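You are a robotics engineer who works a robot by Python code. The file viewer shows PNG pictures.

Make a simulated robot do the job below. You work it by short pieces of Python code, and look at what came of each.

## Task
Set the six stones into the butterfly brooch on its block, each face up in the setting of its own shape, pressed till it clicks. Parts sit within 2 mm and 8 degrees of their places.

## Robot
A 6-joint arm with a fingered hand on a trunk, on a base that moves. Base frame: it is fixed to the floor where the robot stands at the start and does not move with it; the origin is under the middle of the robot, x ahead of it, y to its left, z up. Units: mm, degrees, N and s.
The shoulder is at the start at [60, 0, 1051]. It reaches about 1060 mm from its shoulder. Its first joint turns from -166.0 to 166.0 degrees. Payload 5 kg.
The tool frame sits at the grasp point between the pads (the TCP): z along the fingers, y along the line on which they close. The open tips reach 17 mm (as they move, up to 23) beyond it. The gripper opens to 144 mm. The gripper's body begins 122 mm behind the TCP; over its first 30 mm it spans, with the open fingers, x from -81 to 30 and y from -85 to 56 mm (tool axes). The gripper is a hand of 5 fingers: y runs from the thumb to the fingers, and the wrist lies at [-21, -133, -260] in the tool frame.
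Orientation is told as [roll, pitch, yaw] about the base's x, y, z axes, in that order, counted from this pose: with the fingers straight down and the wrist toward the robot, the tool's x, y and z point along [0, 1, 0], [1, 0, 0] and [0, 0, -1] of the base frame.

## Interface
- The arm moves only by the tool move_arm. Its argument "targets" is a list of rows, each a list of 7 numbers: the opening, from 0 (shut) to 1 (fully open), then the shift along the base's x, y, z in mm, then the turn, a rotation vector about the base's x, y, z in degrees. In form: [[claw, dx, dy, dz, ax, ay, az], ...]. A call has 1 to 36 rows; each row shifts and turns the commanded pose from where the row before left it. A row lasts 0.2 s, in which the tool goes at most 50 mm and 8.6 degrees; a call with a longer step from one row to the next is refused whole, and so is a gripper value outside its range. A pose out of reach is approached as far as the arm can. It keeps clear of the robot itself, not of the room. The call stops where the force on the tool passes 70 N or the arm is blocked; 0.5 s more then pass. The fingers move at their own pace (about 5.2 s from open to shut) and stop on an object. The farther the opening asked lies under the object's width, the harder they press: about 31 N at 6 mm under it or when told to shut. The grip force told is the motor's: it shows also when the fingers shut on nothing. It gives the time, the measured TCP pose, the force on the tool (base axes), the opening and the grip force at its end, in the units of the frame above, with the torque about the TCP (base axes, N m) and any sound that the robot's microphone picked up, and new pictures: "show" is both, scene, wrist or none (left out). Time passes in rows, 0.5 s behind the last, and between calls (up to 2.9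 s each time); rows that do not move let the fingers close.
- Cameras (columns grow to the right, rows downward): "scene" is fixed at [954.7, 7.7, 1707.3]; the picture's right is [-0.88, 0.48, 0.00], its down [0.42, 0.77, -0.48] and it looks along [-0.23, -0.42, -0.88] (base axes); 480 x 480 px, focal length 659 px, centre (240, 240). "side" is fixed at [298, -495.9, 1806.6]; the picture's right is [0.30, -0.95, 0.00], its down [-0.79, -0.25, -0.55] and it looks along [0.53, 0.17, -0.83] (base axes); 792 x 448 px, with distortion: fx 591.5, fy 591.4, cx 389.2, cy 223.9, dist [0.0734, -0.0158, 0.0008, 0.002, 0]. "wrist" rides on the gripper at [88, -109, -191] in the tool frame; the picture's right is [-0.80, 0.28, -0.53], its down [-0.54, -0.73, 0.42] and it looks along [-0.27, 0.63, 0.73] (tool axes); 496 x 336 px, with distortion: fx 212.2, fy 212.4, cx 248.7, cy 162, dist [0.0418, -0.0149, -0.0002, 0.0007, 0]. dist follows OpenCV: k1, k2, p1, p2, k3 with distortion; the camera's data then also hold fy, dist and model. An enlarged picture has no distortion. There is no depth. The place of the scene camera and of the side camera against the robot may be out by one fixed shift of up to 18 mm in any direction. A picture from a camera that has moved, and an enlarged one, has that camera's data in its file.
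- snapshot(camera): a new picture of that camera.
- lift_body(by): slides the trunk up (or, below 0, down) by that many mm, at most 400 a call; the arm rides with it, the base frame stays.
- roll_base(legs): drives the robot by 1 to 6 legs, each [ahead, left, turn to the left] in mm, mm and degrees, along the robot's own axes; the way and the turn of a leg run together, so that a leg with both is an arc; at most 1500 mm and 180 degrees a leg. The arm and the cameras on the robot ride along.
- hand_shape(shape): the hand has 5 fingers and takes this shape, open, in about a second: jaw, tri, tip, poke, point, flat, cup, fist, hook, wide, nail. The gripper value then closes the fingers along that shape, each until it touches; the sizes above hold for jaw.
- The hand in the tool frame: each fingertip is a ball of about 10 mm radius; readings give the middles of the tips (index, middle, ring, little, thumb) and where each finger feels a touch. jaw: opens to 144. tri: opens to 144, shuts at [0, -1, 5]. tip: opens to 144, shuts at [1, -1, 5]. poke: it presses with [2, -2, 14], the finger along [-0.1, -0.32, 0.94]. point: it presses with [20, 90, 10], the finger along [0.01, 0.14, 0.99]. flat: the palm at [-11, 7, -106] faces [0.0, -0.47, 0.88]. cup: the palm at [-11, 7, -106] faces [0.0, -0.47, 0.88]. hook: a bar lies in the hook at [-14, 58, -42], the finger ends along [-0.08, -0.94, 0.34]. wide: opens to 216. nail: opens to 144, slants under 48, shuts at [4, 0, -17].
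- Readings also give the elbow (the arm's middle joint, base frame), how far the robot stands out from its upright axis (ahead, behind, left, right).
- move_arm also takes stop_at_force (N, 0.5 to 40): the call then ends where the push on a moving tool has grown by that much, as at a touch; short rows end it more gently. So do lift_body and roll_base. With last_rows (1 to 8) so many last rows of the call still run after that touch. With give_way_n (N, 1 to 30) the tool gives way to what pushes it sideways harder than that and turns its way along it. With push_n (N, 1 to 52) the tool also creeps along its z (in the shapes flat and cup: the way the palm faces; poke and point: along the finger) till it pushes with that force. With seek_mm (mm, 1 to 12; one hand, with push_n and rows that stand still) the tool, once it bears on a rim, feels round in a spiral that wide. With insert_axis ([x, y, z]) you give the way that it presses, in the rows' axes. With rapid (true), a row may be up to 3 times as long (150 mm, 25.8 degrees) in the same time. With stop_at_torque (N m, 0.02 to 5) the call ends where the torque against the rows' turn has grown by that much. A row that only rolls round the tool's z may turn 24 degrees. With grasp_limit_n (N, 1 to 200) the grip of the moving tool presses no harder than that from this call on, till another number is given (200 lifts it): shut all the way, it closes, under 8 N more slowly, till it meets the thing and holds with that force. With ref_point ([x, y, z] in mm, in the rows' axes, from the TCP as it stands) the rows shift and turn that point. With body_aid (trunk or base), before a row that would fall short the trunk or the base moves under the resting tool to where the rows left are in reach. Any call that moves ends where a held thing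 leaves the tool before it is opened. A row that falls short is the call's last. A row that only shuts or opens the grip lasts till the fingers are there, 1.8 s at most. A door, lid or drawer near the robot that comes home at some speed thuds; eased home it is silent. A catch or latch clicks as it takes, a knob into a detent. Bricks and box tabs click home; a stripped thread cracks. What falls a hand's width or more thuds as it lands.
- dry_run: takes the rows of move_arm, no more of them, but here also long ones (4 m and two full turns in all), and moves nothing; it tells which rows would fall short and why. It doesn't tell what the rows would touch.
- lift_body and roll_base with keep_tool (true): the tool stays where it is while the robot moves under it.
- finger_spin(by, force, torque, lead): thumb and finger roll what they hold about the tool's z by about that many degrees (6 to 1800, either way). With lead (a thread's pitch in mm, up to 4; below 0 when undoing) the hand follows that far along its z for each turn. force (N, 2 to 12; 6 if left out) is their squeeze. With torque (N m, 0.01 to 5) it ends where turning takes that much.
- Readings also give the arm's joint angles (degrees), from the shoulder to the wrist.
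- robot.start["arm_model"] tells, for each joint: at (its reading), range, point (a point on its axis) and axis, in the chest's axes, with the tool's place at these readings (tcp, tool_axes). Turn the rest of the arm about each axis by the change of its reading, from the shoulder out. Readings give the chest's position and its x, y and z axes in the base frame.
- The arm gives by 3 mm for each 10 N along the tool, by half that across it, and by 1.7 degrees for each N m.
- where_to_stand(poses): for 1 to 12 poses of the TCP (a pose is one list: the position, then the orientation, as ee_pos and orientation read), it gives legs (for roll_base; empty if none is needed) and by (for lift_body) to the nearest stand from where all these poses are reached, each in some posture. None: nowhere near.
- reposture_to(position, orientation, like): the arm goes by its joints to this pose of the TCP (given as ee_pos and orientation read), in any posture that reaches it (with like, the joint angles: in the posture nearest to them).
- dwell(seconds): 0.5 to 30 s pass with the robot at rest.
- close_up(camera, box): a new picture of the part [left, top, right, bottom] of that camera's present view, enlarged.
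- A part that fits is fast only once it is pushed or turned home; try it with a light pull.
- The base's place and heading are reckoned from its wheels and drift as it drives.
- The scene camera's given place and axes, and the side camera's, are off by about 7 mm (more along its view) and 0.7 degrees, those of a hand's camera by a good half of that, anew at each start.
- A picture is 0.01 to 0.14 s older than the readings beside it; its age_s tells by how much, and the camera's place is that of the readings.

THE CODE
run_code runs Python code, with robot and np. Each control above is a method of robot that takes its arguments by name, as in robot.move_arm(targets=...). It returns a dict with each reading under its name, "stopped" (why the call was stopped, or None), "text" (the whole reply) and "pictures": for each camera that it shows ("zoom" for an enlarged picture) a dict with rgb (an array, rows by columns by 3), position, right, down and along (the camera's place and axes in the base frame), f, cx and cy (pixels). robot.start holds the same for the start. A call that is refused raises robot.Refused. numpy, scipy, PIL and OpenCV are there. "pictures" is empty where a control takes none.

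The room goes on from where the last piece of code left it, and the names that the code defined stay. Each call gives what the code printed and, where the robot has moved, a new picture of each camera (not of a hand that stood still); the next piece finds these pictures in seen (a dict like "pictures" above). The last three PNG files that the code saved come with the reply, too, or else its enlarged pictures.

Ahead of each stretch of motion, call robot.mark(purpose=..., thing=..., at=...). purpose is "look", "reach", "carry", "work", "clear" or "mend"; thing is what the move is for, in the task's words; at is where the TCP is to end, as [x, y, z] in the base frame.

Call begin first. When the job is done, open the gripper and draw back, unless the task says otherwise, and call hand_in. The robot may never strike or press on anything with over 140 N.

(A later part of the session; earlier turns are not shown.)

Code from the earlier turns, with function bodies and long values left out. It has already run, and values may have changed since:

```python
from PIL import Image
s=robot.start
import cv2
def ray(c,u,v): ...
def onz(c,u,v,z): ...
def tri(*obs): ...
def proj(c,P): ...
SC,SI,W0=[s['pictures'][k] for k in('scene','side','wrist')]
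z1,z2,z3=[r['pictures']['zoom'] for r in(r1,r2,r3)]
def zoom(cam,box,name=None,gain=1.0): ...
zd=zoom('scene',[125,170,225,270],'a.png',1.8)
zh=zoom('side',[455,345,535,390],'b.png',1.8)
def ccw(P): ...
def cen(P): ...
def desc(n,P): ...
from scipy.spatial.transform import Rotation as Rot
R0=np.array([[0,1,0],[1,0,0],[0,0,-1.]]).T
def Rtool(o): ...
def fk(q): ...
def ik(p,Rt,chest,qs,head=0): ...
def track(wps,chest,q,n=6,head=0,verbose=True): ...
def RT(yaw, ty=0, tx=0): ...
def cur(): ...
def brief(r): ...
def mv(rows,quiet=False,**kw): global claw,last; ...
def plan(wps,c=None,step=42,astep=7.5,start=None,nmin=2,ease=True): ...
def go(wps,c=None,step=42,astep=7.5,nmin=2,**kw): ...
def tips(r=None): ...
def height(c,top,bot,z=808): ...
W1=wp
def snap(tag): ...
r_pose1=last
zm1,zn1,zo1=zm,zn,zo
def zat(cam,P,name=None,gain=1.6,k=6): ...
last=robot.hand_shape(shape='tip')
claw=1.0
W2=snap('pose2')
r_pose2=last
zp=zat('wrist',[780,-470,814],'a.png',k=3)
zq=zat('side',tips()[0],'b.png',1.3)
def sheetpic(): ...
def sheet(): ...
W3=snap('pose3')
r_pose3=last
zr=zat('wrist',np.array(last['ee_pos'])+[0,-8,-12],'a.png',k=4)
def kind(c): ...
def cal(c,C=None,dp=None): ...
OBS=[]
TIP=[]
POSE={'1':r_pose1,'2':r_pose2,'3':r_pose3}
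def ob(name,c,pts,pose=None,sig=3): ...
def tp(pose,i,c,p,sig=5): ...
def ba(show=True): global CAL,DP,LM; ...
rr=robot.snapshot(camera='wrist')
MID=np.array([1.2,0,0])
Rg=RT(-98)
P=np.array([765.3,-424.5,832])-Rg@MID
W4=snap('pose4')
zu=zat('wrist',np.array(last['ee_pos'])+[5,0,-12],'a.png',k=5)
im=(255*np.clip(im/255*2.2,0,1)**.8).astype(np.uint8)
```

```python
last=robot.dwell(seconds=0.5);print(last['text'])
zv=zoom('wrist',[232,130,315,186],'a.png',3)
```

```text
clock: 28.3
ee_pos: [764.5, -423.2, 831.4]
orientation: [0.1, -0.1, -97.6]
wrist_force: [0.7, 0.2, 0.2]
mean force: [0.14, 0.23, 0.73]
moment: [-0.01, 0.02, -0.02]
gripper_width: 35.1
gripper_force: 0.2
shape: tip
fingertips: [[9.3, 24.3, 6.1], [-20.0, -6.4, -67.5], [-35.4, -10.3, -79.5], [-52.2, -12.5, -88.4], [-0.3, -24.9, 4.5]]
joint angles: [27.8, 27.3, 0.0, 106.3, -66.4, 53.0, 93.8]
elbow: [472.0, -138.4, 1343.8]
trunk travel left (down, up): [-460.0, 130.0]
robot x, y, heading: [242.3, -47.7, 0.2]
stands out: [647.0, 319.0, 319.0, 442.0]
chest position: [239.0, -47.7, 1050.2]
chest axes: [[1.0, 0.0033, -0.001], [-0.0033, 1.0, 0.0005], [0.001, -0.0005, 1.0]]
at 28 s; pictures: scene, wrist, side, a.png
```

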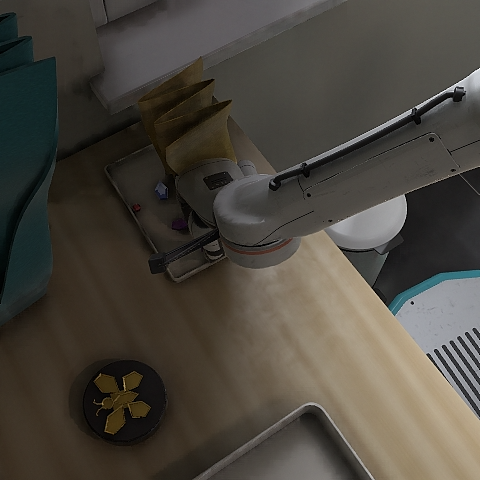

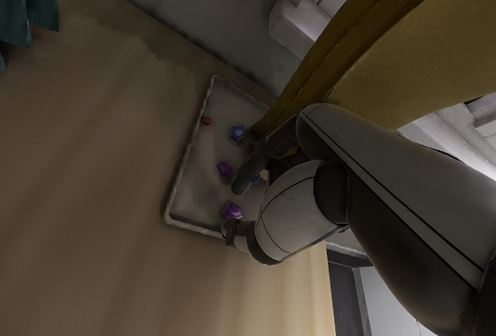

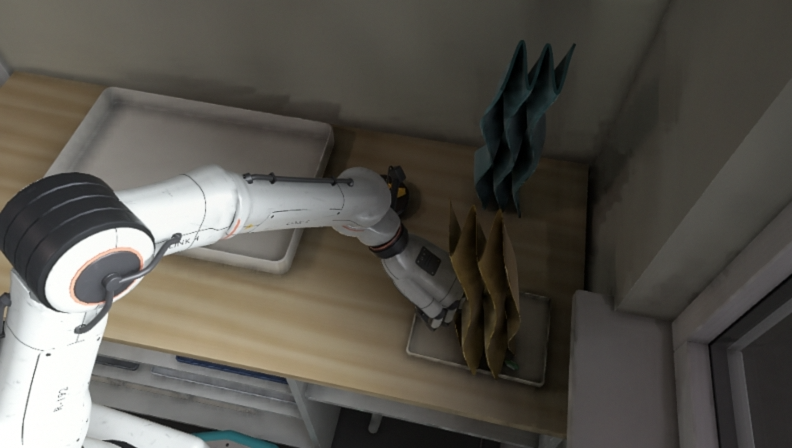

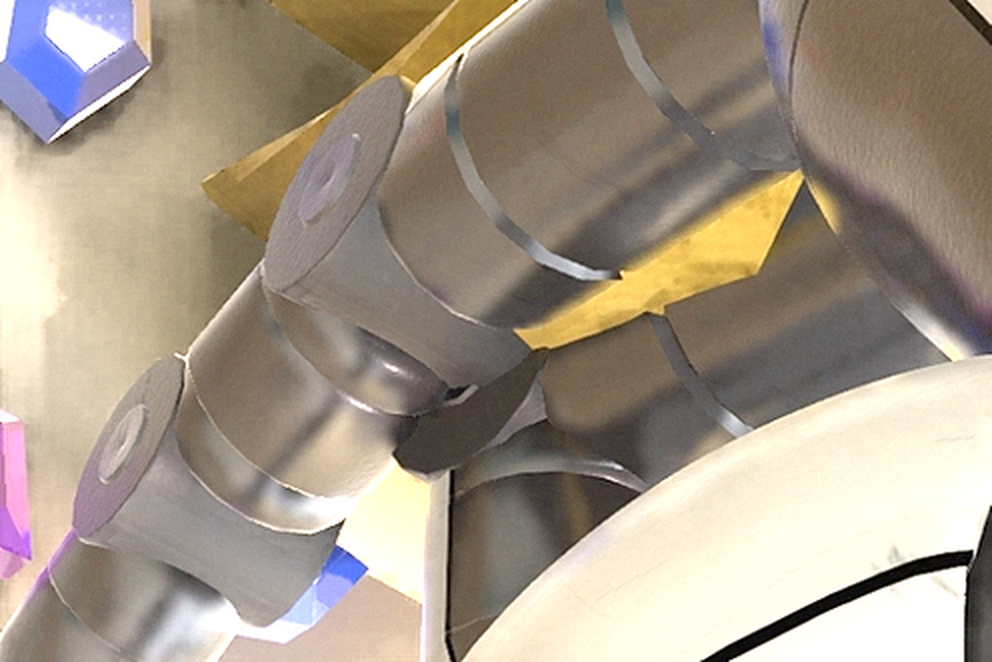

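```python
ob('p2',zu,[(334,365),None,(536,397),(511,307),(414,260)],'4');tp('4',0,zu,(493,110))
ba()
def V(n): return np.array([LM[f'{n}_{i}'] for i in range(5)])
print(V('p2'))
Rg=RT(-110);MID=np.array([4.5,0,0]);P=np.array([765.3,-424.5,826])-Rg@MID
go([(P,Rg)],c=20/144,step=4,astep=4,stop_at_force=2)
sheet();print(last['fingertips'])
W5=snap('pose5');POSE['5']=last
zw=zat('wrist',np.array(last['ee_pos'])+Rg@[10,0,10],'a.png',k=6)
```

```text
rms 0.6236021988749212 max 2.5306077056619265
{'scene': array([-0.47,  2.87, -4.07, -0.18,  0.78, -1.04]), 'side': array([-1.08,  5.04, -5.18, -0.07, -0.49, -0.17]), 'wrist': array([ 7.9 ,  0.94, -4.64,  0.23, -0.08,  0.36])}
{'1': array([-0.07,  0.15, -0.31,  0.01,  0.06,  0.02]), '2': array([-0.05, -0.38,  0.47, -0.06, -0.01,  0.  ]), '3': array([ 0.24, -0.26,  0.04, -0.02, -0.03, -0.02]), '4': array([-0.11,  0.51, -0.18,  0.01,  0.  ,  0.  ])}
tip res [-0.49  0.24  0.85 -0.5  -1.12  0.84  0.23  0.14  1.18 -1.75  0.03 -1.38  0.53  1.46]
z [np.float64(810.1160404631346), np.float64(830.026255703423)]
[[ 776.79 -417.26  810.1 ]
 [ 760.7  -415.07  810.08]
 [ 750.18 -423.21  810.14]
 [ 755.92 -433.11  810.13]
 [ 770.16 -433.62  810.13]]
{'stopped': None, 'ee_pos': [761.7, -423.6, 826.4], 'orientation': [0.3, 0.1, -109.8], 'wrist_force': [-0.2, 0.2, 0.5], 'gripper_width': 30.7, 'gripper_force': 0.0, 'joint angles': [26.7, 30.7, 0.0, 101.6, -64.8, 62.7, 97.9]} tips [17.8, 4.9, -0.2] [1.1, 1.9, -2.9]
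sheet shift px [-0.01  0.07]
[[17.8, 4.9, -0.2], [-20.0, -6.5, -71.2], [-36.0, -9.9, -82.3], [-51.2, -10.5, -91.1], [1.1, 1.9, -2.9]]
at 32 s; pictures: scene, wrist, side, a.png
```

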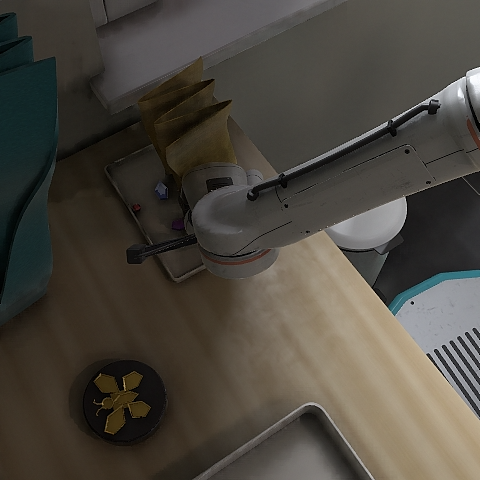

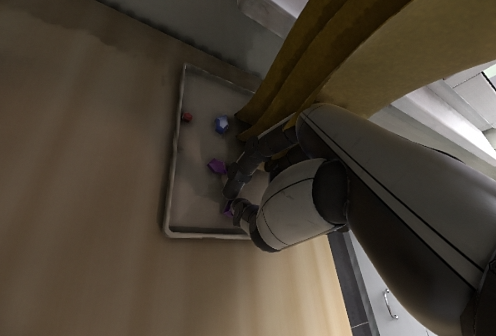

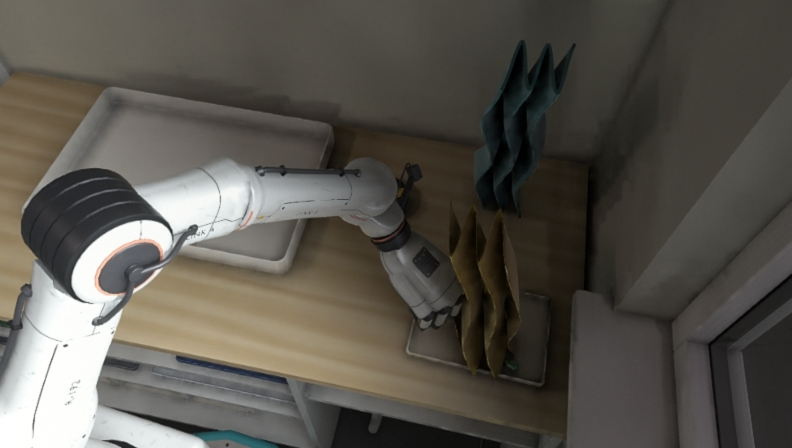

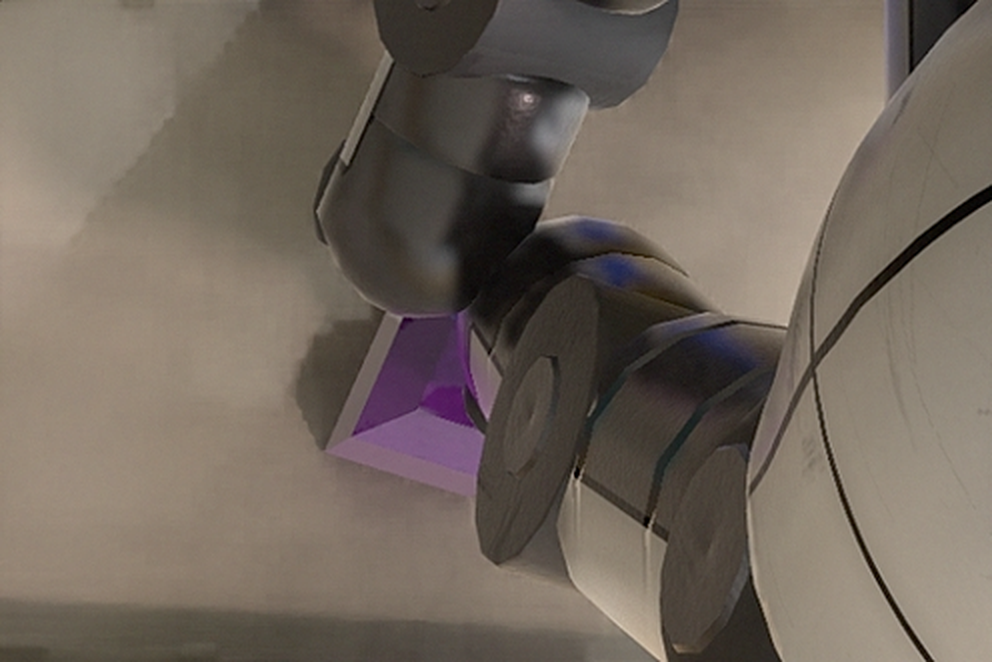

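```python
robot.mark(purpose='mend',thing='purple stone (right lower wing)',at=[762,-424,836])
c=48/144
mv([[claw,0,0,6,0,0,0],[c,0,0,4,0,0,0]]+[[c,0,0,0,0,0,0]]*4)
print(last['fingertips'])
last=robot.dwell(seconds=1);print(last['fingertips'],last['gripper_width'],last.get('mean force'))
zv=zoom('wrist',[200,120,340,260],'a.png',2.5)
```

```text
{'stopped': None, 'ee_pos': [761.2, -423.2, 836.7], 'orientation': [0.3, 0.1, -109.8], 'wrist_force': [0.1, -0.2, -0.2], 'gripper_width': 55.5, 'gripper_force': 0.1, 'joint angles': [26.8, 29.7, 0.0, 101.5, -64.4, 63.7, 96.4]} tips [9.3, 34.5, 6.4] [0.5, -34.3, 3.9]
   > mean force: [-0.22, -0.03, 0.1]
[[9.3, 34.5, 6.4], [-20.7, -6.5, -68.2], [-37.7, -9.6, -78.1], [-52.9, -11.8, -88.3], [0.5, -34.3, 3.9]]
[[9.3, 34.5, 6.4], [-20.7, -6.5, -68.2], [-37.7, -9.6, -78.1], [-52.9, -11.8, -88.3], [0.5, -34.3, 3.9]] 54.9 [-0.27, -0.14, 0.14]
at 34 s; pictures: scene, wrist, side, a.png
```

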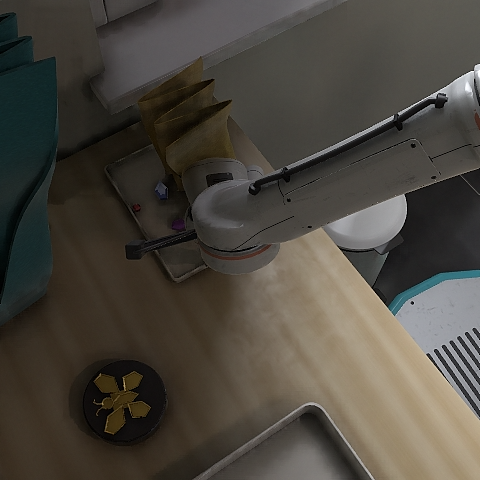

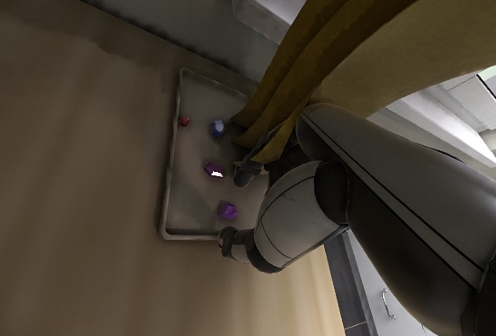

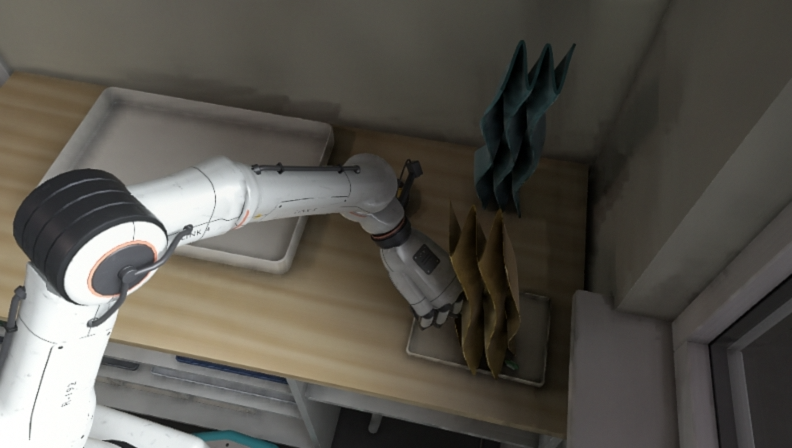

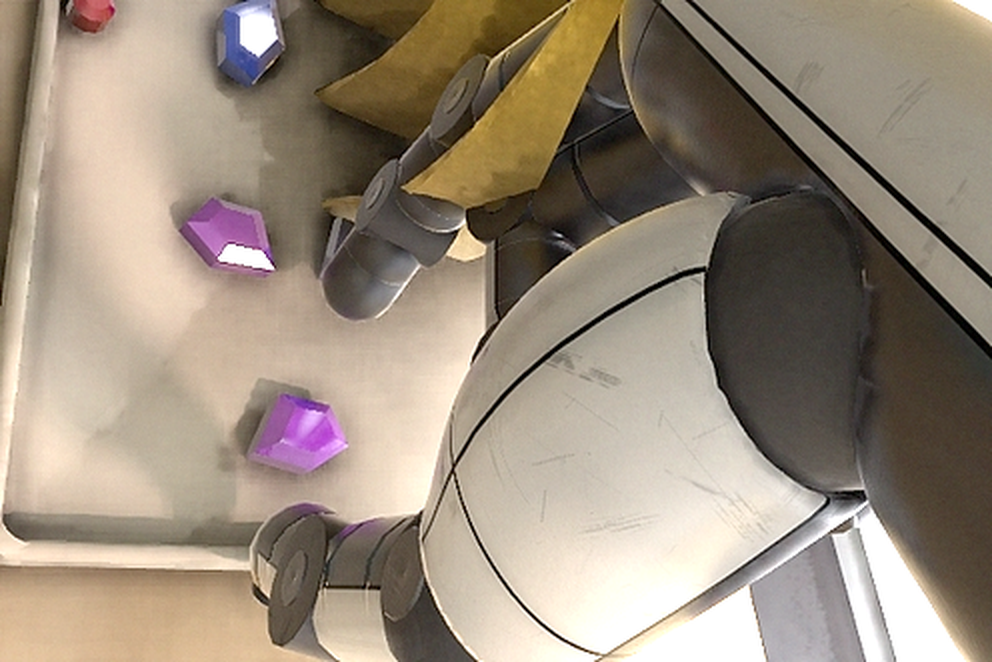

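```python
W6=snap('pose6');POSE['6']=last
zx=zat('wrist',[832,-392,810],'a.png',k=5,gain=2)
zy=zat('wrist',[833,-535,810],'b.png',k=6,gain=2)
zz=zat('scene',[841,-545,814],'c.png',k=8,gain=2.2)
```

```text
at 37 s; pictures: a.png, b.png, c.png
```

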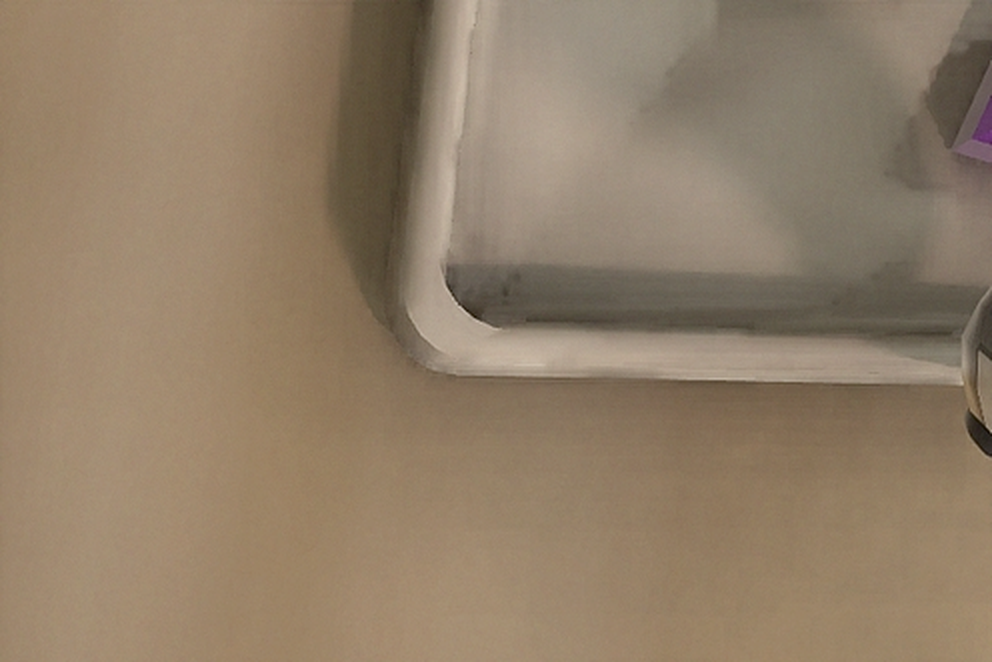

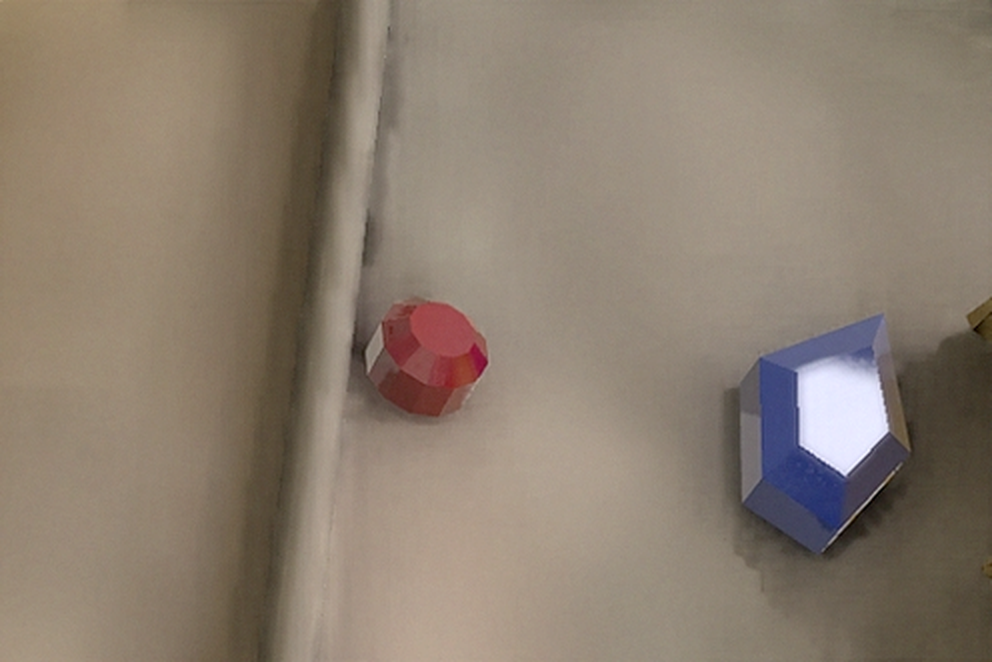

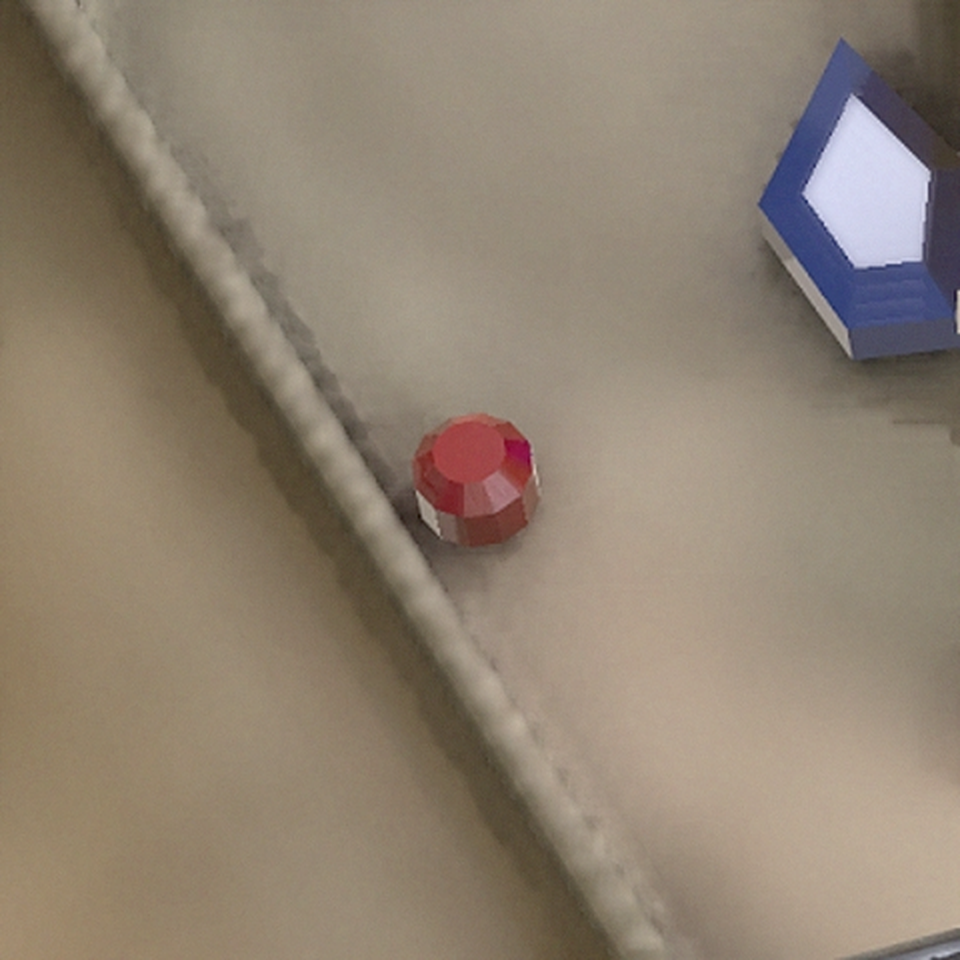

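```python
ob('b1',zy,[(884,314),(762,357),(764,473),(836,532),(910,451)],'6')
ob('red',zz,[(469,450)]);ob('red',zy,[(443,330)],'6');ob('red',zp,[(363,99)],'2')
ba();print(LM['red_0'])
def oz(c,p,z): return onz(cal(c),p[0]/2,p[1]/2,z)
print('red',oz(zz,(469,450),812.9),oz(zy,(443,330),812.9),'dia',np.linalg.norm(oz(zz,(413,462),810)-oz(zz,(535,467),810)))
print('corner',tri((cal(z1),205,384),(cal(z3),261,177),(cal(zx),445/2,335/2),(cal(zo1),172/2,97/2),(cal(zp),190/2,485/2)))
print('corner2',tri((cal(z1),426,265),(cal(z3),222,345),(cal(zo1),85/2,495/2)))
for z in(810,813):
    print(z,'north rim mid',oz(zx,(600,352),z),oz(zx,(950,360),z),oz(zq,(640,600),z),oz(zq,(582,890),z),oz(zd,(900,868),z),'inner',oz(zx,(600,326),z),oz(zx,(850,332),z))
    print(z,'east rim mid',oz(zz,(400,565),z),oz(zz,(50,0),z),oz(zy,(330,360),z),'inner',oz(zz,(420,552),z),oz(zy,(350,360),z))
    print(z,'west rim',oz(zh,(1000,612),z),oz(zh,(1500,745),z))
G=np.array([oz(zh,p,810.1) for p in [(991,294),(1093,293),(1229,376),(1276,466),(1173,469),(1036,384)]]);print('green',G.mean(0),G)
for n in('p1','p2','b1'): print(n,V(n))
```

```text
rms 0.6253595334859855 max 2.5596022918121357
{'scene': array([ 0.31,  3.66, -3.31, -0.12,  0.73, -0.97]), 'side': array([-2.61,  5.18, -5.04, -0.07, -0.4 , -0.18]), 'wrist': array([ 7.13,  1.5 , -4.49,  0.34,  0.09,  0.25])}
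{'1': array([-0.13,  0.1 , -0.27,  0.01,  0.06,  0.02]), '2': array([-0.02, -0.53,  0.52, -0.08, -0.03, -0.  ]), '3': array([ 0.29, -0.46,  0.13, -0.04, -0.04, -0.02]), '4': array([-0.12,  0.25, -0.07,  0.  ,  0.  ,  0.  ]), '5': array([-0., -0., -0.,  0., -0.,  0.]), '6': array([ 0.  ,  0.62, -0.28,  0.04,  0.02,  0.02])}
tip res [-0.57  0.34  0.8  -0.48 -1.07  0.73  0.14  0.01  1.12 -1.81 -0.01 -1.43  0.45  1.36]
z [np.float64(810.2945377418198), np.float64(830.2586153815713)]
[ 832.67 -536.29  809.69]
red [ 833.3  -534.41  812.9 ] [ 832.92 -534.69  812.9 ] dia 12.091820150656437
corner (array([ 831.9, -390.1,  812.5]), [1.5, 1.1, 0.6, 1.2, 1.0])
corner2 (array([ 670.1, -402.3,  811.2]), [0.8, 0.8, 0.7])
810 north rim mid [ 815.47 -390.5   810.  ] [ 776.9  -393.42  810.  ] [ 745.95 -393.37  810.  ] [ 697.87 -398.61  810.  ] [ 760.71 -390.45  810.  ] inner [ 815.86 -393.01  810.  ] [ 788.87 -395.19  810.  ]
810 east rim mid [ 844.24 -527.14  810.  ] [ 849.16 -604.45  810.  ] [ 843.34 -527.81  810.  ] inner [ 841.9  -527.61  810.  ] [ 841.34 -528.72  810.  ]
810 west rim [ 680.78 -574.58  810.  ] [ 682.39 -617.99  810.  ]
813 north rim mid [ 816.27 -389.92  813.  ] [ 778.23 -392.8   813.  ] [ 744.58 -393.68  813.  ] [ 696.65 -398.9   813.  ] [ 761.37 -389.11  813.  ] inner [ 816.66 -392.4   813.  ] [ 790.04 -394.54  813.  ]
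813 east rim mid [ 844.62 -525.34  813.  ] [ 849.52 -602.39  813.  ] [ 843.78 -525.4   813.  ] inner [ 842.28 -525.81  813.  ] [ 841.8  -526.29  813.  ]
813 west rim [ 679.6  -574.34  813.  ] [ 681.22 -617.62  813.  ]
green [ 704.86 -581.36  810.1 ] [[ 708.8  -567.91  810.1 ]
 [ 711.64 -576.44  810.1 ]
 [ 707.81 -589.32  810.1 ]
 [ 701.01 -594.81  810.1 ]
 [ 697.98 -586.31  810.1 ]
 [ 701.91 -573.35  810.1 ]]
p1 [[ 773.63 -468.2   810.3 ]
 [ 778.79 -484.15  810.3 ]
 [ 793.53 -484.69  810.3 ]
 [ 800.54 -473.63  810.29]
 [ 790.54 -465.71  810.29]]
p2 [[ 776.67 -417.53  810.27]
 [ 760.58 -415.37  810.26]
 [ 750.06 -423.51  810.32]
 [ 755.8  -433.4   810.31]
 [ 770.04 -433.89  810.31]]
b1 [[ 779.9  -563.2   810.29]
 [ 795.38 -549.03  810.3 ]
 [ 793.85 -531.4   810.3 ]
 [ 783.78 -527.22  810.29]
 [ 775.06 -543.01  810.3 ]]
at 37 s; pictures: none, as the robot has not moved
```

```python
robot.mark(purpose='mend',thing='purple stone (left lower wing)',at=[762,-424,836])
last=robot.hand_shape(shape='tip');claw=1.0;print(last['fingertips'],last['gripper_width'])
robot.mark(purpose='reach',thing='purple stone (left lower wing)',at=[784,-475,821])
Rg=RT(-96);P=np.array([785.8,-475.5,833])-Rg@[2.5,0,0]
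go([(P,Rg)],c=23/144,step=2.6,stop_at_force=3)
print(last['fingertips'])
last=robot.dwell(seconds=1.5);print(last['fingertips'],last['gripper_width'],last.get('mean force'))
sheet()
```

```text
[[5.2, 68.9, 6.1], [-21.0, -5.6, -67.3], [-38.0, -9.9, -78.4], [-53.6, -12.1, -87.5], [-0.6, -69.2, 5.8]] 119.0
{'stopped': None, 'ee_pos': [784.1, -474.7, 832.6], 'orientation': [-0.5, 0.0, -96.6], 'wrist_force': [1.8, -0.3, 1.1], 'gripper_width': 31.8, 'gripper_force': 13.3, 'joint angles': [31.5, 32.6, 0.0, 97.4, -64.4, 53.0, 86.2]} tips [8.8, 20.2, 3.9] [0.6, -10.2, -0.8]
[[8.8, 20.2, 3.9], [-20.0, -6.5, -81.2], [-37.9, -9.5, -88.8], [-53.1, -7.9, -97.1], [0.6, -10.2, -0.8]]
[[5.4, 32.3, 7.2], [-20.2, -8.1, -69.7], [-37.1, -9.5, -79.0], [-52.6, -12.2, -87.8], [-1.2, -23.9, 3.6]] 37.5 [0.0, 0.19, -0.1]
sheet shift px [-0.03  0.01]
at 45 s; pictures: scene, wrist, side, 097_zoom.png
```

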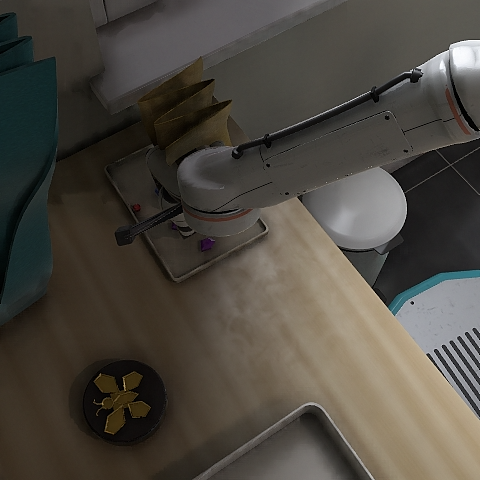

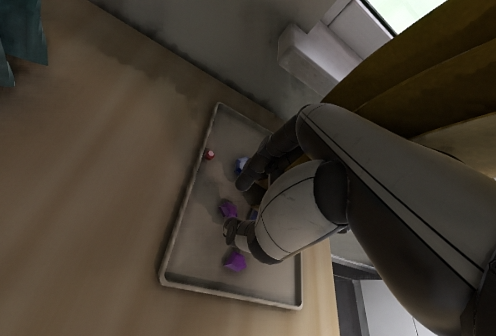

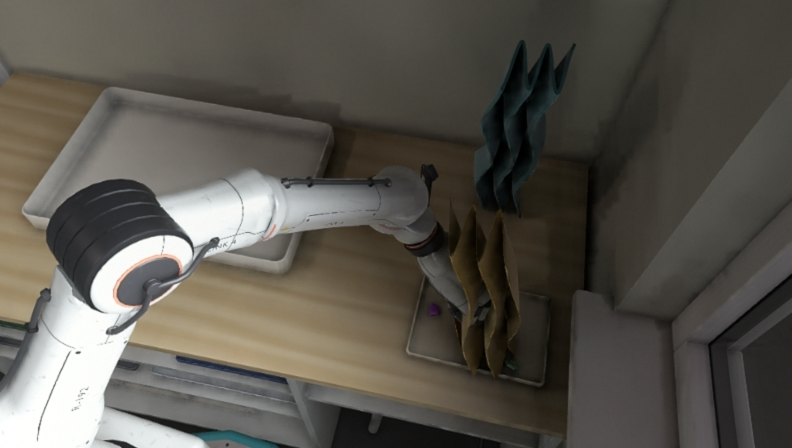

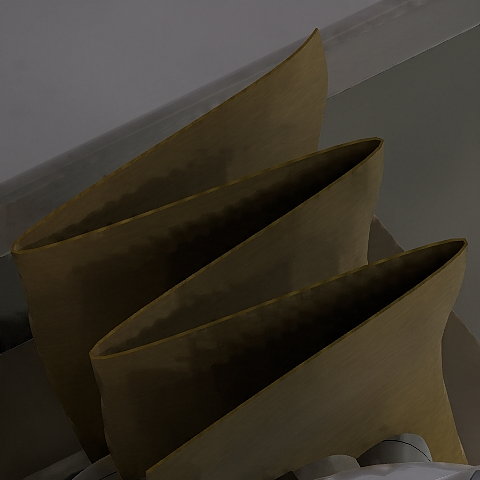

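```python
for i in range(4):
    last=robot.dwell(seconds=0.5);print(last['clock'],last['fingertips'],last['gripper_width'],last['gripper_force'],last.get('mean force'))
print(last['text'])
zv=zoom('wrist',[200,130,340,260],'a.png',2.5)
```

```text
46.7 [[6.2, 14.7, 1.8], [-20.0, -5.8, -81.5], [-37.2, -7.2, -92.0], [-53.3, -8.3, -99.2], [1.2, -9.0, -0.1]] 28.1 28.6 [-0.17, 0.4, 0.42]
47.2 [[6.9, 12.0, 2.5], [-18.8, -5.1, -85.0], [-36.9, -6.6, -94.0], [-54.3, -6.8, -102.0], [0.1, -5.4, -1.0]] 24.6 0.2 [-0.32, -0.01, 0.11]
47.7 [[5.1, 27.0, 6.6], [-21.1, -7.8, -74.1], [-36.1, -9.2, -81.8], [-53.4, -10.9, -91.0], [0.6, -25.2, 4.3]] 29.6 0.1 [0.02, 0.34, -0.03]
48.2 [[5.9, 29.1, 7.0], [-20.8, -8.9, -72.4], [-36.8, -9.6, -78.9], [-51.4, -11.7, -87.0], [0.0, -24.3, 3.5]] 31.1 0.0 [-0.09, -0.03, -0.28]
clock: 48.2
ee_pos: [784.1, -474.7, 832.6]
orientation: [-0.5, 0.1, -96.6]
wrist_force: [-0.2, 0.0, -0.2]
mean force: [-0.09, -0.03, -0.28]
moment: [-0.02, 0.01, -0.03]
gripper_width: 31.1
gripper_force: 0.0
shape: tip
fingertips: [[5.9, 29.1, 7.0], [-20.8, -8.9, -72.4], [-36.8, -9.6, -78.9], [-51.4, -11.7, -87.0], [0.0, -24.3, 3.5]]
joint angles: [31.5, 32.6, 0.0, 97.4, -64.4, 53.0, 86.2]
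elbow: [487.7, -163.7, 1329.0]
trunk travel left (down, up): [-460.0, 130.0]
robot x, y, heading: [242.3, -47.7, 0.2]
stands out: [666.0, 319.0, 319.0, 494.0]
chest position: [239.1, -47.9, 1050.2]
chest axes: [[1.0, 0.0033, -0.001], [-0.0033, 1.0, 0.0006], [0.001, -0.0006, 1.0]]
at 48 s; pictures: scene, wrist, side, a.png
```

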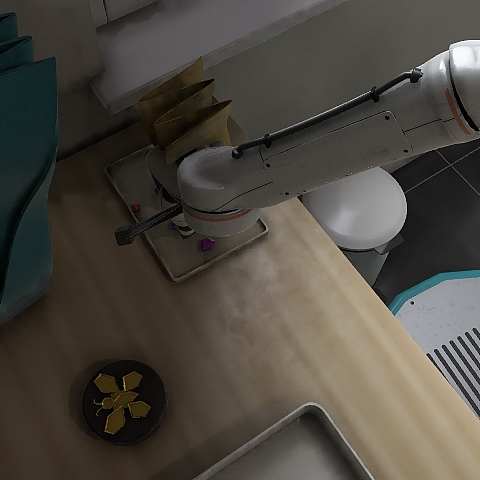

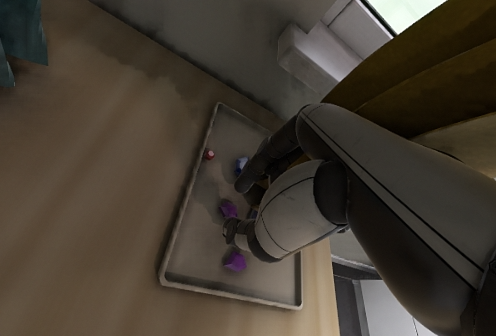

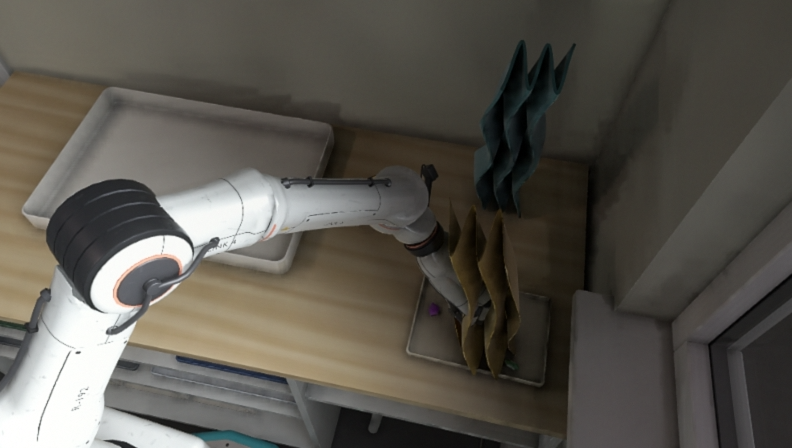

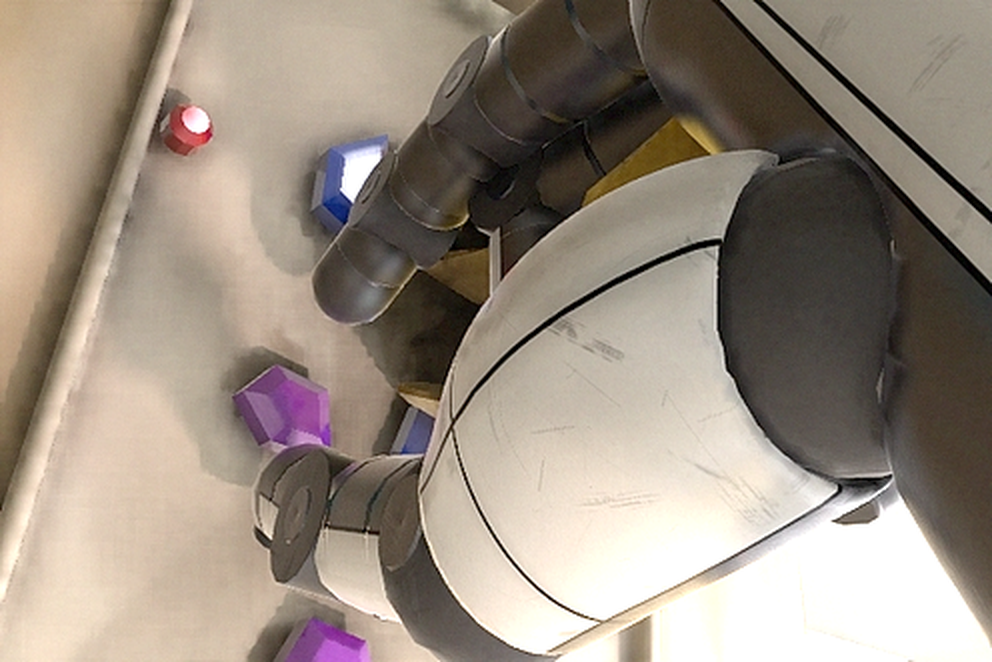

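```python
def fin(n=3,t=0.5):
    global last
    for i in range(n):
        last=robot.dwell(seconds=t);print(last['clock'],last['fingertips'],last['gripper_width'],last['gripper_force'],last.get('mean force'))
mv([[claw,0,0,0,0,0,0]]*2,grasp_limit_n=1)
fin(5)
```

```text
{'stopped': None, 'ee_pos': [784.1, -474.7, 832.6], 'orientation': [-0.5, 0.1, -96.6], 'wrist_force': [0.6, 0.0, 0.1], 'gripper_width': 30.7, 'gripper_force': 0.1, 'joint angles': [31.5, 32.6, 0.0, 97.4, -64.4, 53.0, 86.2]} tips [7.3, 29.0, 7.2] [0.4, -23.5, 4.4]
   > mean force: [-0.07, -0.15, 0.25]
51.3 [[8.5, 28.0, 7.3], [-22.5, -8.6, -71.3], [-39.5, -10.0, -78.1], [-52.9, -11.8, -86.3], [0.4, -23.5, 4.4]] 30.8 0.0 [0.33, 0.2, -0.13]
51.9 [[8.5, 28.0, 7.3], [-22.2, -7.7, -71.1], [-37.9, -10.0, -77.9], [-52.9, -11.8, -86.3], [0.4, -23.5, 4.4]] 30.9 0.0 [0.09, -0.39, 0.01]
52.4 [[8.5, 28.0, 7.3], [-22.2, -7.7, -71.1], [-37.9, -10.0, -77.9], [-52.9, -11.8, -86.3], [0.4, -23.5, 4.4]] 30.9 0.0 [-0.07, 0.2, 0.05]
52.9 [[9.1, 26.5, 7.3], [-21.7, -8.5, -70.3], [-37.9, -10.0, -77.9], [-52.9, -11.8, -86.3], [0.4, -23.5, 4.4]] 31.8 0.1 [0.0, -0.26, 0.2]
53.4 [[9.1, 26.5, 7.3], [-21.7, -8.5, -70.3], [-37.9, -10.0, -77.9], [-52.9, -11.8, -86.3], [0.4, -23.5, 4.4]] 31.9 0.1 [-0.01, 0.14, 0.05]
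at 53 s; pictures: scene, wrist, side
```

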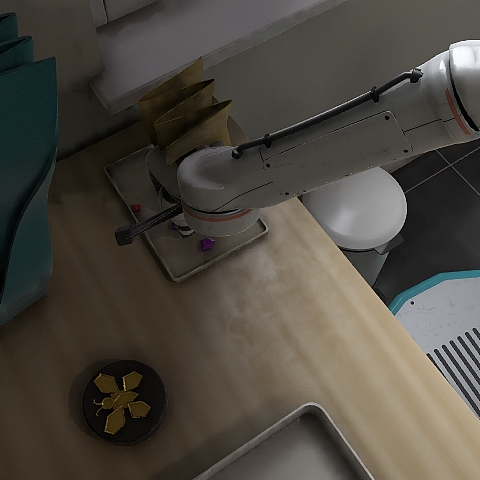

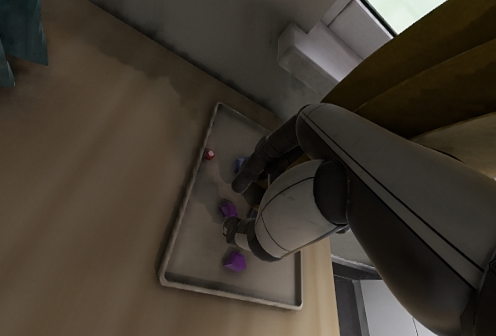

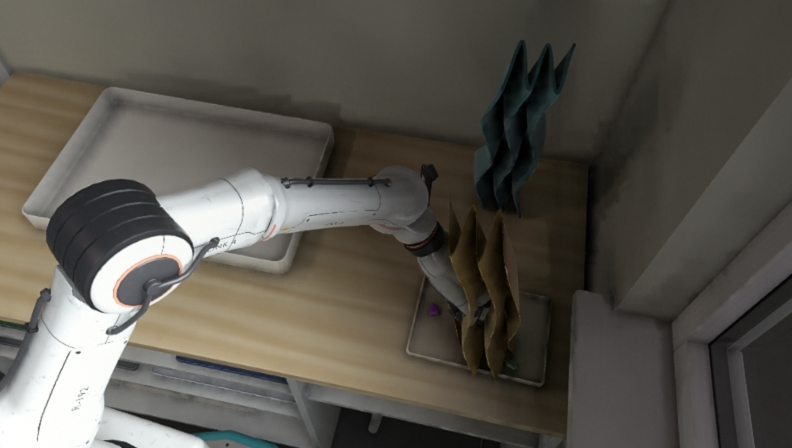

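```python
Rg=RT(-101.6);P=np.array([785.8,-475.5,825.5])-Rg@[4.8,1.5,0]
go([(P,Rg)],c=18/144,step=2,astep=2,stop_at_force=2.5,grasp_limit_n=1)
fin(2,1)
def zw_(P,name='a.png',k=6,gain=2):
    c=cal(robot.snapshot(camera='wrist')['pictures']['wrist']);h,w=c['rgb'].shape[:2];u,v=proj(c,P)[0];a,b=w/k/2,h/k/2
    u=np.clip(u,a,w-a);v=np.clip(v,b,h-b)
    return zoom('wrist',[float(u-a),float(v-b),float(u+a),float(v+b)],name,gain)
def draw(z,polys,name,gain=2,balls=True,c=None):
    c=c or cal(z);im=(255*np.clip(z['rgb']/255.*gain,0,1)**0.8).astype(np.uint8)
    im=cv2.resize(im,None,fx=2,fy=2,interpolation=cv2.INTER_LANCZOS4)
    cols=[(0,255,0),(0,255,255),(255,60,60),(255,255,255)]
    for i,P in enumerate(polys): cv2.polylines(im,[np.round((proj(c,P)*2-.5)*16).astype(np.int32)],True,cols[i%4],1,cv2.LINE_AA,4)
    if balls:
        for T,rr in zip(tips()[[0,4]],(9.3,10.6)):
            u=proj(c,T)[0]*2;cv2.circle(im,(int(u[0]),int(u[1])),int(2*c['f']*rr/((T-c['position'])@c['along'])),(255,255,0),1,cv2.LINE_AA)
    Image.fromarray(im).save(name)
z=zw_([786,-477,812]);draw(z,[V('p1')],'a.png');print(tips()[[0,4]])
```

```text
{'stopped': None, 'ee_pos': [780.9, -472.4, 826.0], 'orientation': [0.2, -0.1, -101.3], 'wrist_force': [0.1, -0.7, 0.7], 'gripper_width': 35.8, 'gripper_force': 1.1, 'joint angles': [30.9, 33.7, 0.0, 96.8, -65.0, 55.7, 90.3]} tips [9.2, 32.0, 6.5] [-0.4, -18.9, 3.8]
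57.9 [[9.2, 32.0, 6.5], [-20.5, -5.3, -69.1], [-38.0, -10.5, -80.9], [-53.5, -11.2, -90.6], [-0.4, -18.9, 3.8]] 35.4 1.1 [-0.07, -0.09, -0.04]
58.9 [[9.2, 32.0, 6.5], [-20.5, -5.3, -69.1], [-38.0, -10.5, -80.9], [-51.8, -11.1, -89.9], [-0.4, -18.9, 3.8]] 35.4 1.0 [0.14, -0.38, 0.04]
[[ 783.77 -505.4   819.89]
 [ 784.32 -453.6   822.47]]
at 59 s; pictures: scene, wrist, side, a.png
```

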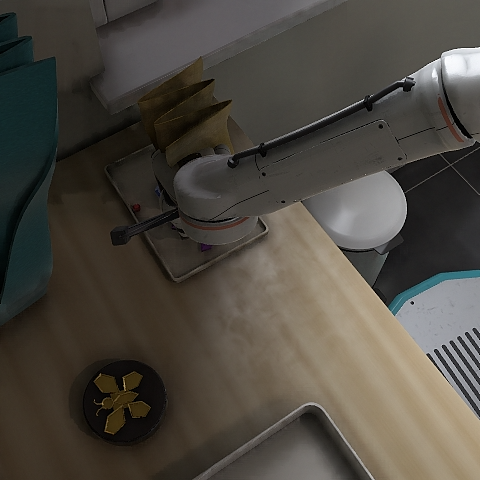

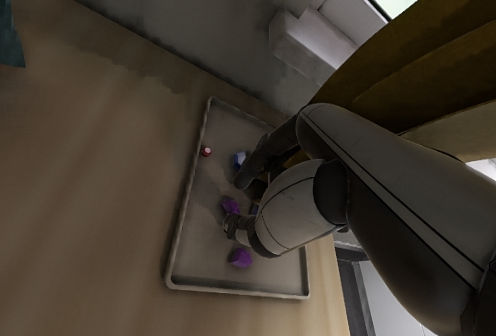

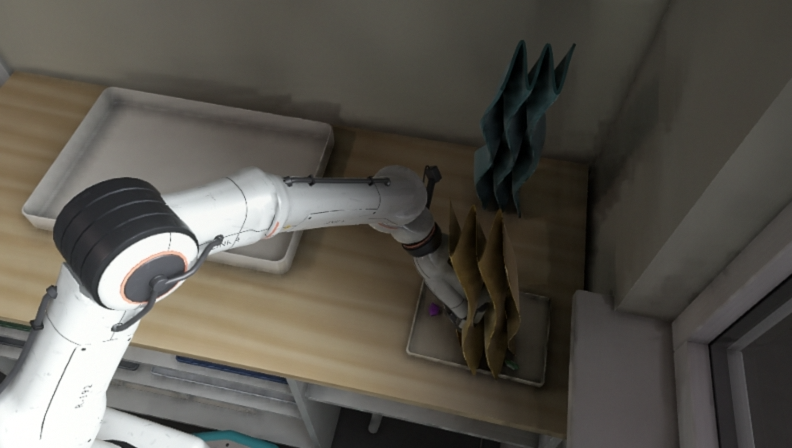

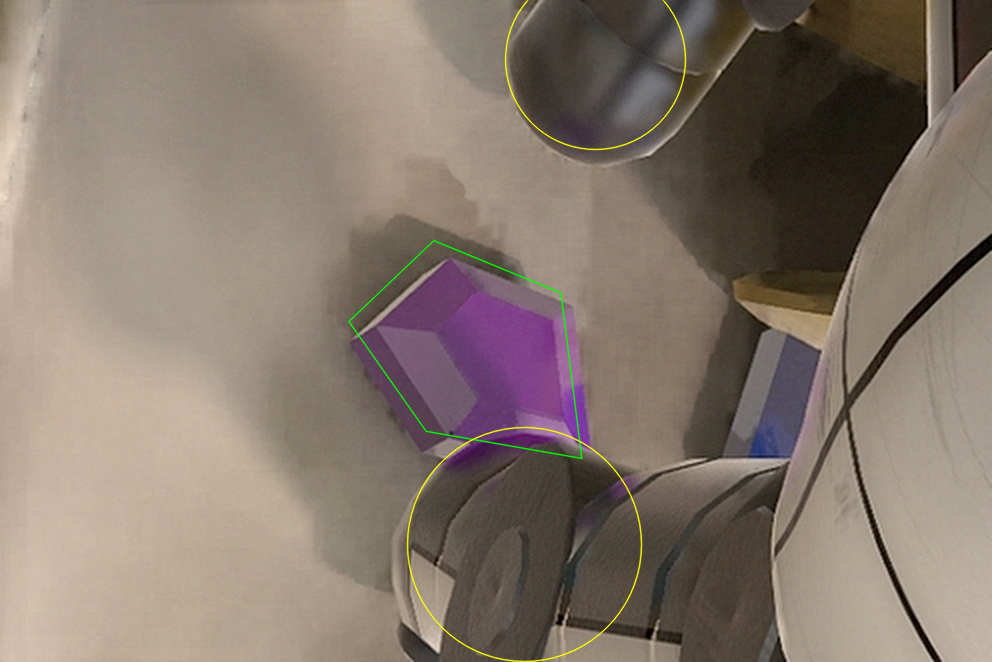

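```python
ob('p1',z,[None,(573,307),(450,258),(377,328),(449,434)],'7');POSE['7']=last;tp('7',0,z,(601,69),4)
robot.mark(purpose='mend',thing='purple stone (left lower wing)',at=[782,-475,840])
Rg=RT(-86.9);P=np.array([785.8,-475.5,840])-Rg@[3.6,0,0]
go([(P,Rg)],c=60/144,step=5,astep=5,grasp_limit_n=5)
last=robot.hand_shape(shape='nail');claw=1.0
robot.mark(purpose='reach',thing='purple stone (left lower wing)',at=[782,-475,802])
c=28/144
mv([[c,0,0,-.4,0,0,0]]*16+[[c,0,0,-1.5,0,0,0]]*4,grasp_limit_n=10)
fin(2,1)
```

```text
{'stopped': None, 'ee_pos': [782.9, -475.8, 840.4], 'orientation': [0.0, 0.0, -86.8], 'wrist_force': [0.0, -0.2, 0.8], 'gripper_width': 64.6, 'gripper_force': 0.1, 'joint angles': [33.3, 29.4, 0.0, 101.5, -63.8, 43.6, 82.0]} tips [7.3, 41.7, 5.9] [-0.2, -42.3, 4.3]
{'stopped': None, 'ee_pos': [782.2, -474.3, 826.9], 'orientation': [0.1, 0.2, -87.0], 'wrist_force': [0.6, 0.0, -0.5], 'gripper_width': 31.7, 'gripper_force': 0.0, 'joint angles': [33.3, 30.5, 0.0, 101.8, -65.1, 42.7, 84.3]} tips [3.1, 28.6, -15.3] [2.0, -26.4, -18.7]
69.7 [[2.4, 27.0, -14.7], [-12.8, -6.4, -66.7], [-38.6, -9.5, -78.2], [-53.0, -11.9, -88.2], [2.0, -26.4, -18.7]] 30.9 0.1 [-0.12, 0.06, -0.03]
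70.7 [[2.7, 26.6, -14.5], [-12.8, -6.4, -66.7], [-38.6, -9.5, -78.2], [-53.0, -11.9, -88.2], [2.0, -26.4, -18.7]] 31.3 0.0 [0.12, 0.09, -0.17]
at 71 s; pictures: scene, wrist, side
```

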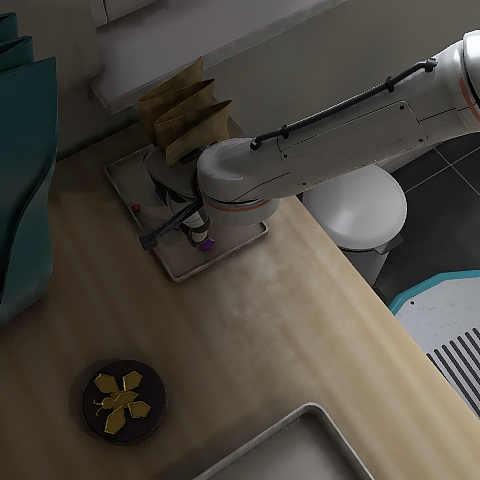

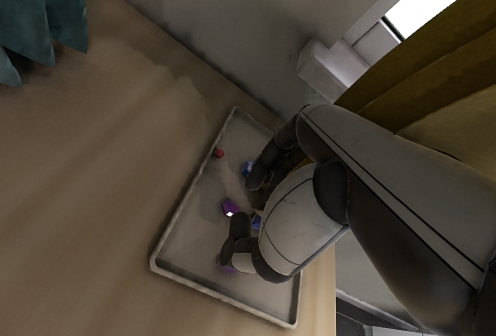

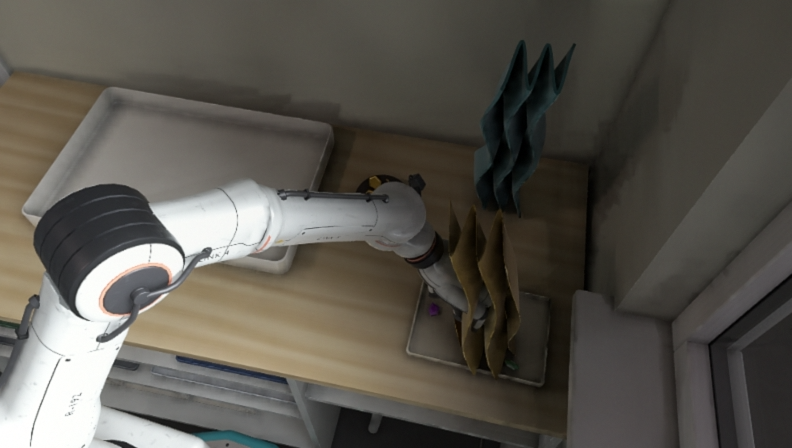

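```python
W8=snap('pose8');POSE['8']=last
z7=z
prs=[(s,W0),(POSE['1'],W1),(POSE['2'],W2),(POSE['3'],W3),(POSE['4'],W4),(POSE['5'],W5),(POSE['6'],W6),(POSE['7'],z7),(POSE['8'],W8)]
def Mc(c): return np.array([c['right'],c['down'],c['along']]).T
offs=np.array([Rtool(a['orientation']).T@(w['position']-a['ee_pos']) for a,w in prs]);print(offs,offs.mean(0))
RC=Rot.from_matrix([Rtool(a['orientation']).T@Mc(w) for a,w in prs]);print(np.degrees((RC*RC.mean().inv()).as_rotvec()))
RC=RC.mean().as_matrix();OC=offs.mean(0)
def toolof(w):
    R=Rot.from_matrix(Mc(w)@RC.T).as_matrix();return w['position']-R@OC,R
for a,w in prs:
    p,R=toolof(w);print(a['ee_pos'],a['orientation'],p,Rot.from_matrix(R@R0.T).as_euler('xyz',degrees=True))
z8=zw_([786,-477,825],k=4);draw(z8,[V('p1')],'a.png')
def zf_(cam,P,name,k=6,gain=2):
    c=cal({'scene':SC,'side':SI}[cam]);h,w=c['rgb'].shape[:2];u,v=proj(c,P)[0];a,b=w/k/2,h/k/2
    u=np.clip(u,a,w-a);v=np.clip(v,b,h-b)
    return zoom(cam,[float(u-a),float(v-b),float(u+a),float(v+b)],name,gain)
zs8=zf_('scene',tips()[4],'b.png',gain=3)
im=(255*np.clip(zn1['rgb'][130:310,20:440]/255*3,0,1)**.8).astype(np.uint8);Image.fromarray(im).resize((1680,720),Image.LANCZOS).save('c.png')
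```

```text
[[  89.6  -108.47 -190.39]
 [  87.89 -107.93 -191.31]
 [  88.8  -109.44 -190.26]
 [  88.42 -110.1  -191.05]
 [  89.27 -108.88 -193.23]
 [  86.98 -110.47 -191.15]
 [  88.62 -109.15 -191.15]
 [  87.39 -109.69 -190.69]
 [  89.6  -108.55 -192.17]] [  88.51 -109.19 -191.27]
[[ 0.12 -0.01  0.01]
 [-0.09  0.05  0.02]
 [ 0.03 -0.07 -0.  ]
 [ 0.03 -0.05 -0.03]
 [ 0.1   0.14  0.07]
 [-0.01  0.   -0.03]
 [ 0.   -0.04 -0.04]
 [-0.02 -0.05 -0.  ]
 [-0.16  0.03  0.01]]
[170.7, -323.8, 1039.2] [0.0, -0.1, 0.0] [ 171.01 -322.75 1038.11] [-0.01  0.02 -0.01]
[590.8, -490.0, 899.9] [0.0, 0.1, -16.7] [ 592.13 -490.9   900.03] [  0.05   0.01 -16.72]
[764.9, -344.0, 879.3] [-0.1, 0.0, -96.3] [ 764.99 -343.66  878.34] [ -0.17   0.03 -96.3 ]
[766.0, -403.0, 862.2] [-0.1, 0.0, -96.3] [ 765.91 -402.02  862.01] [ -0.15   0.03 -96.27]
[764.5, -423.2, 831.3] [0.1, -0.1, -97.6] [ 765.61 -423.21  832.87] [  0.24  -0.   -97.67]
[761.7, -423.6, 826.4] [0.3, 0.1, -109.8] [ 760.73 -421.96  826.29] [   0.3     0.09 -109.77]
[761.2, -423.2, 836.7] [0.3, 0.1, -109.8] [ 761.23 -423.31  836.63] [   0.26    0.1  -109.76]
[781.0, -472.2, 826.3] [0.2, -0.1, -101.3] [ 779.81 -471.53  825.84] [   0.15   -0.12 -101.3 ]
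[782.3, -474.4, 827.2] [0.1, 0.2, -87.0] [ 783.52 -475.5   828.36] [  0.13   0.04 -87.01]
at 71 s; pictures: a.png, b.png, c.png
```

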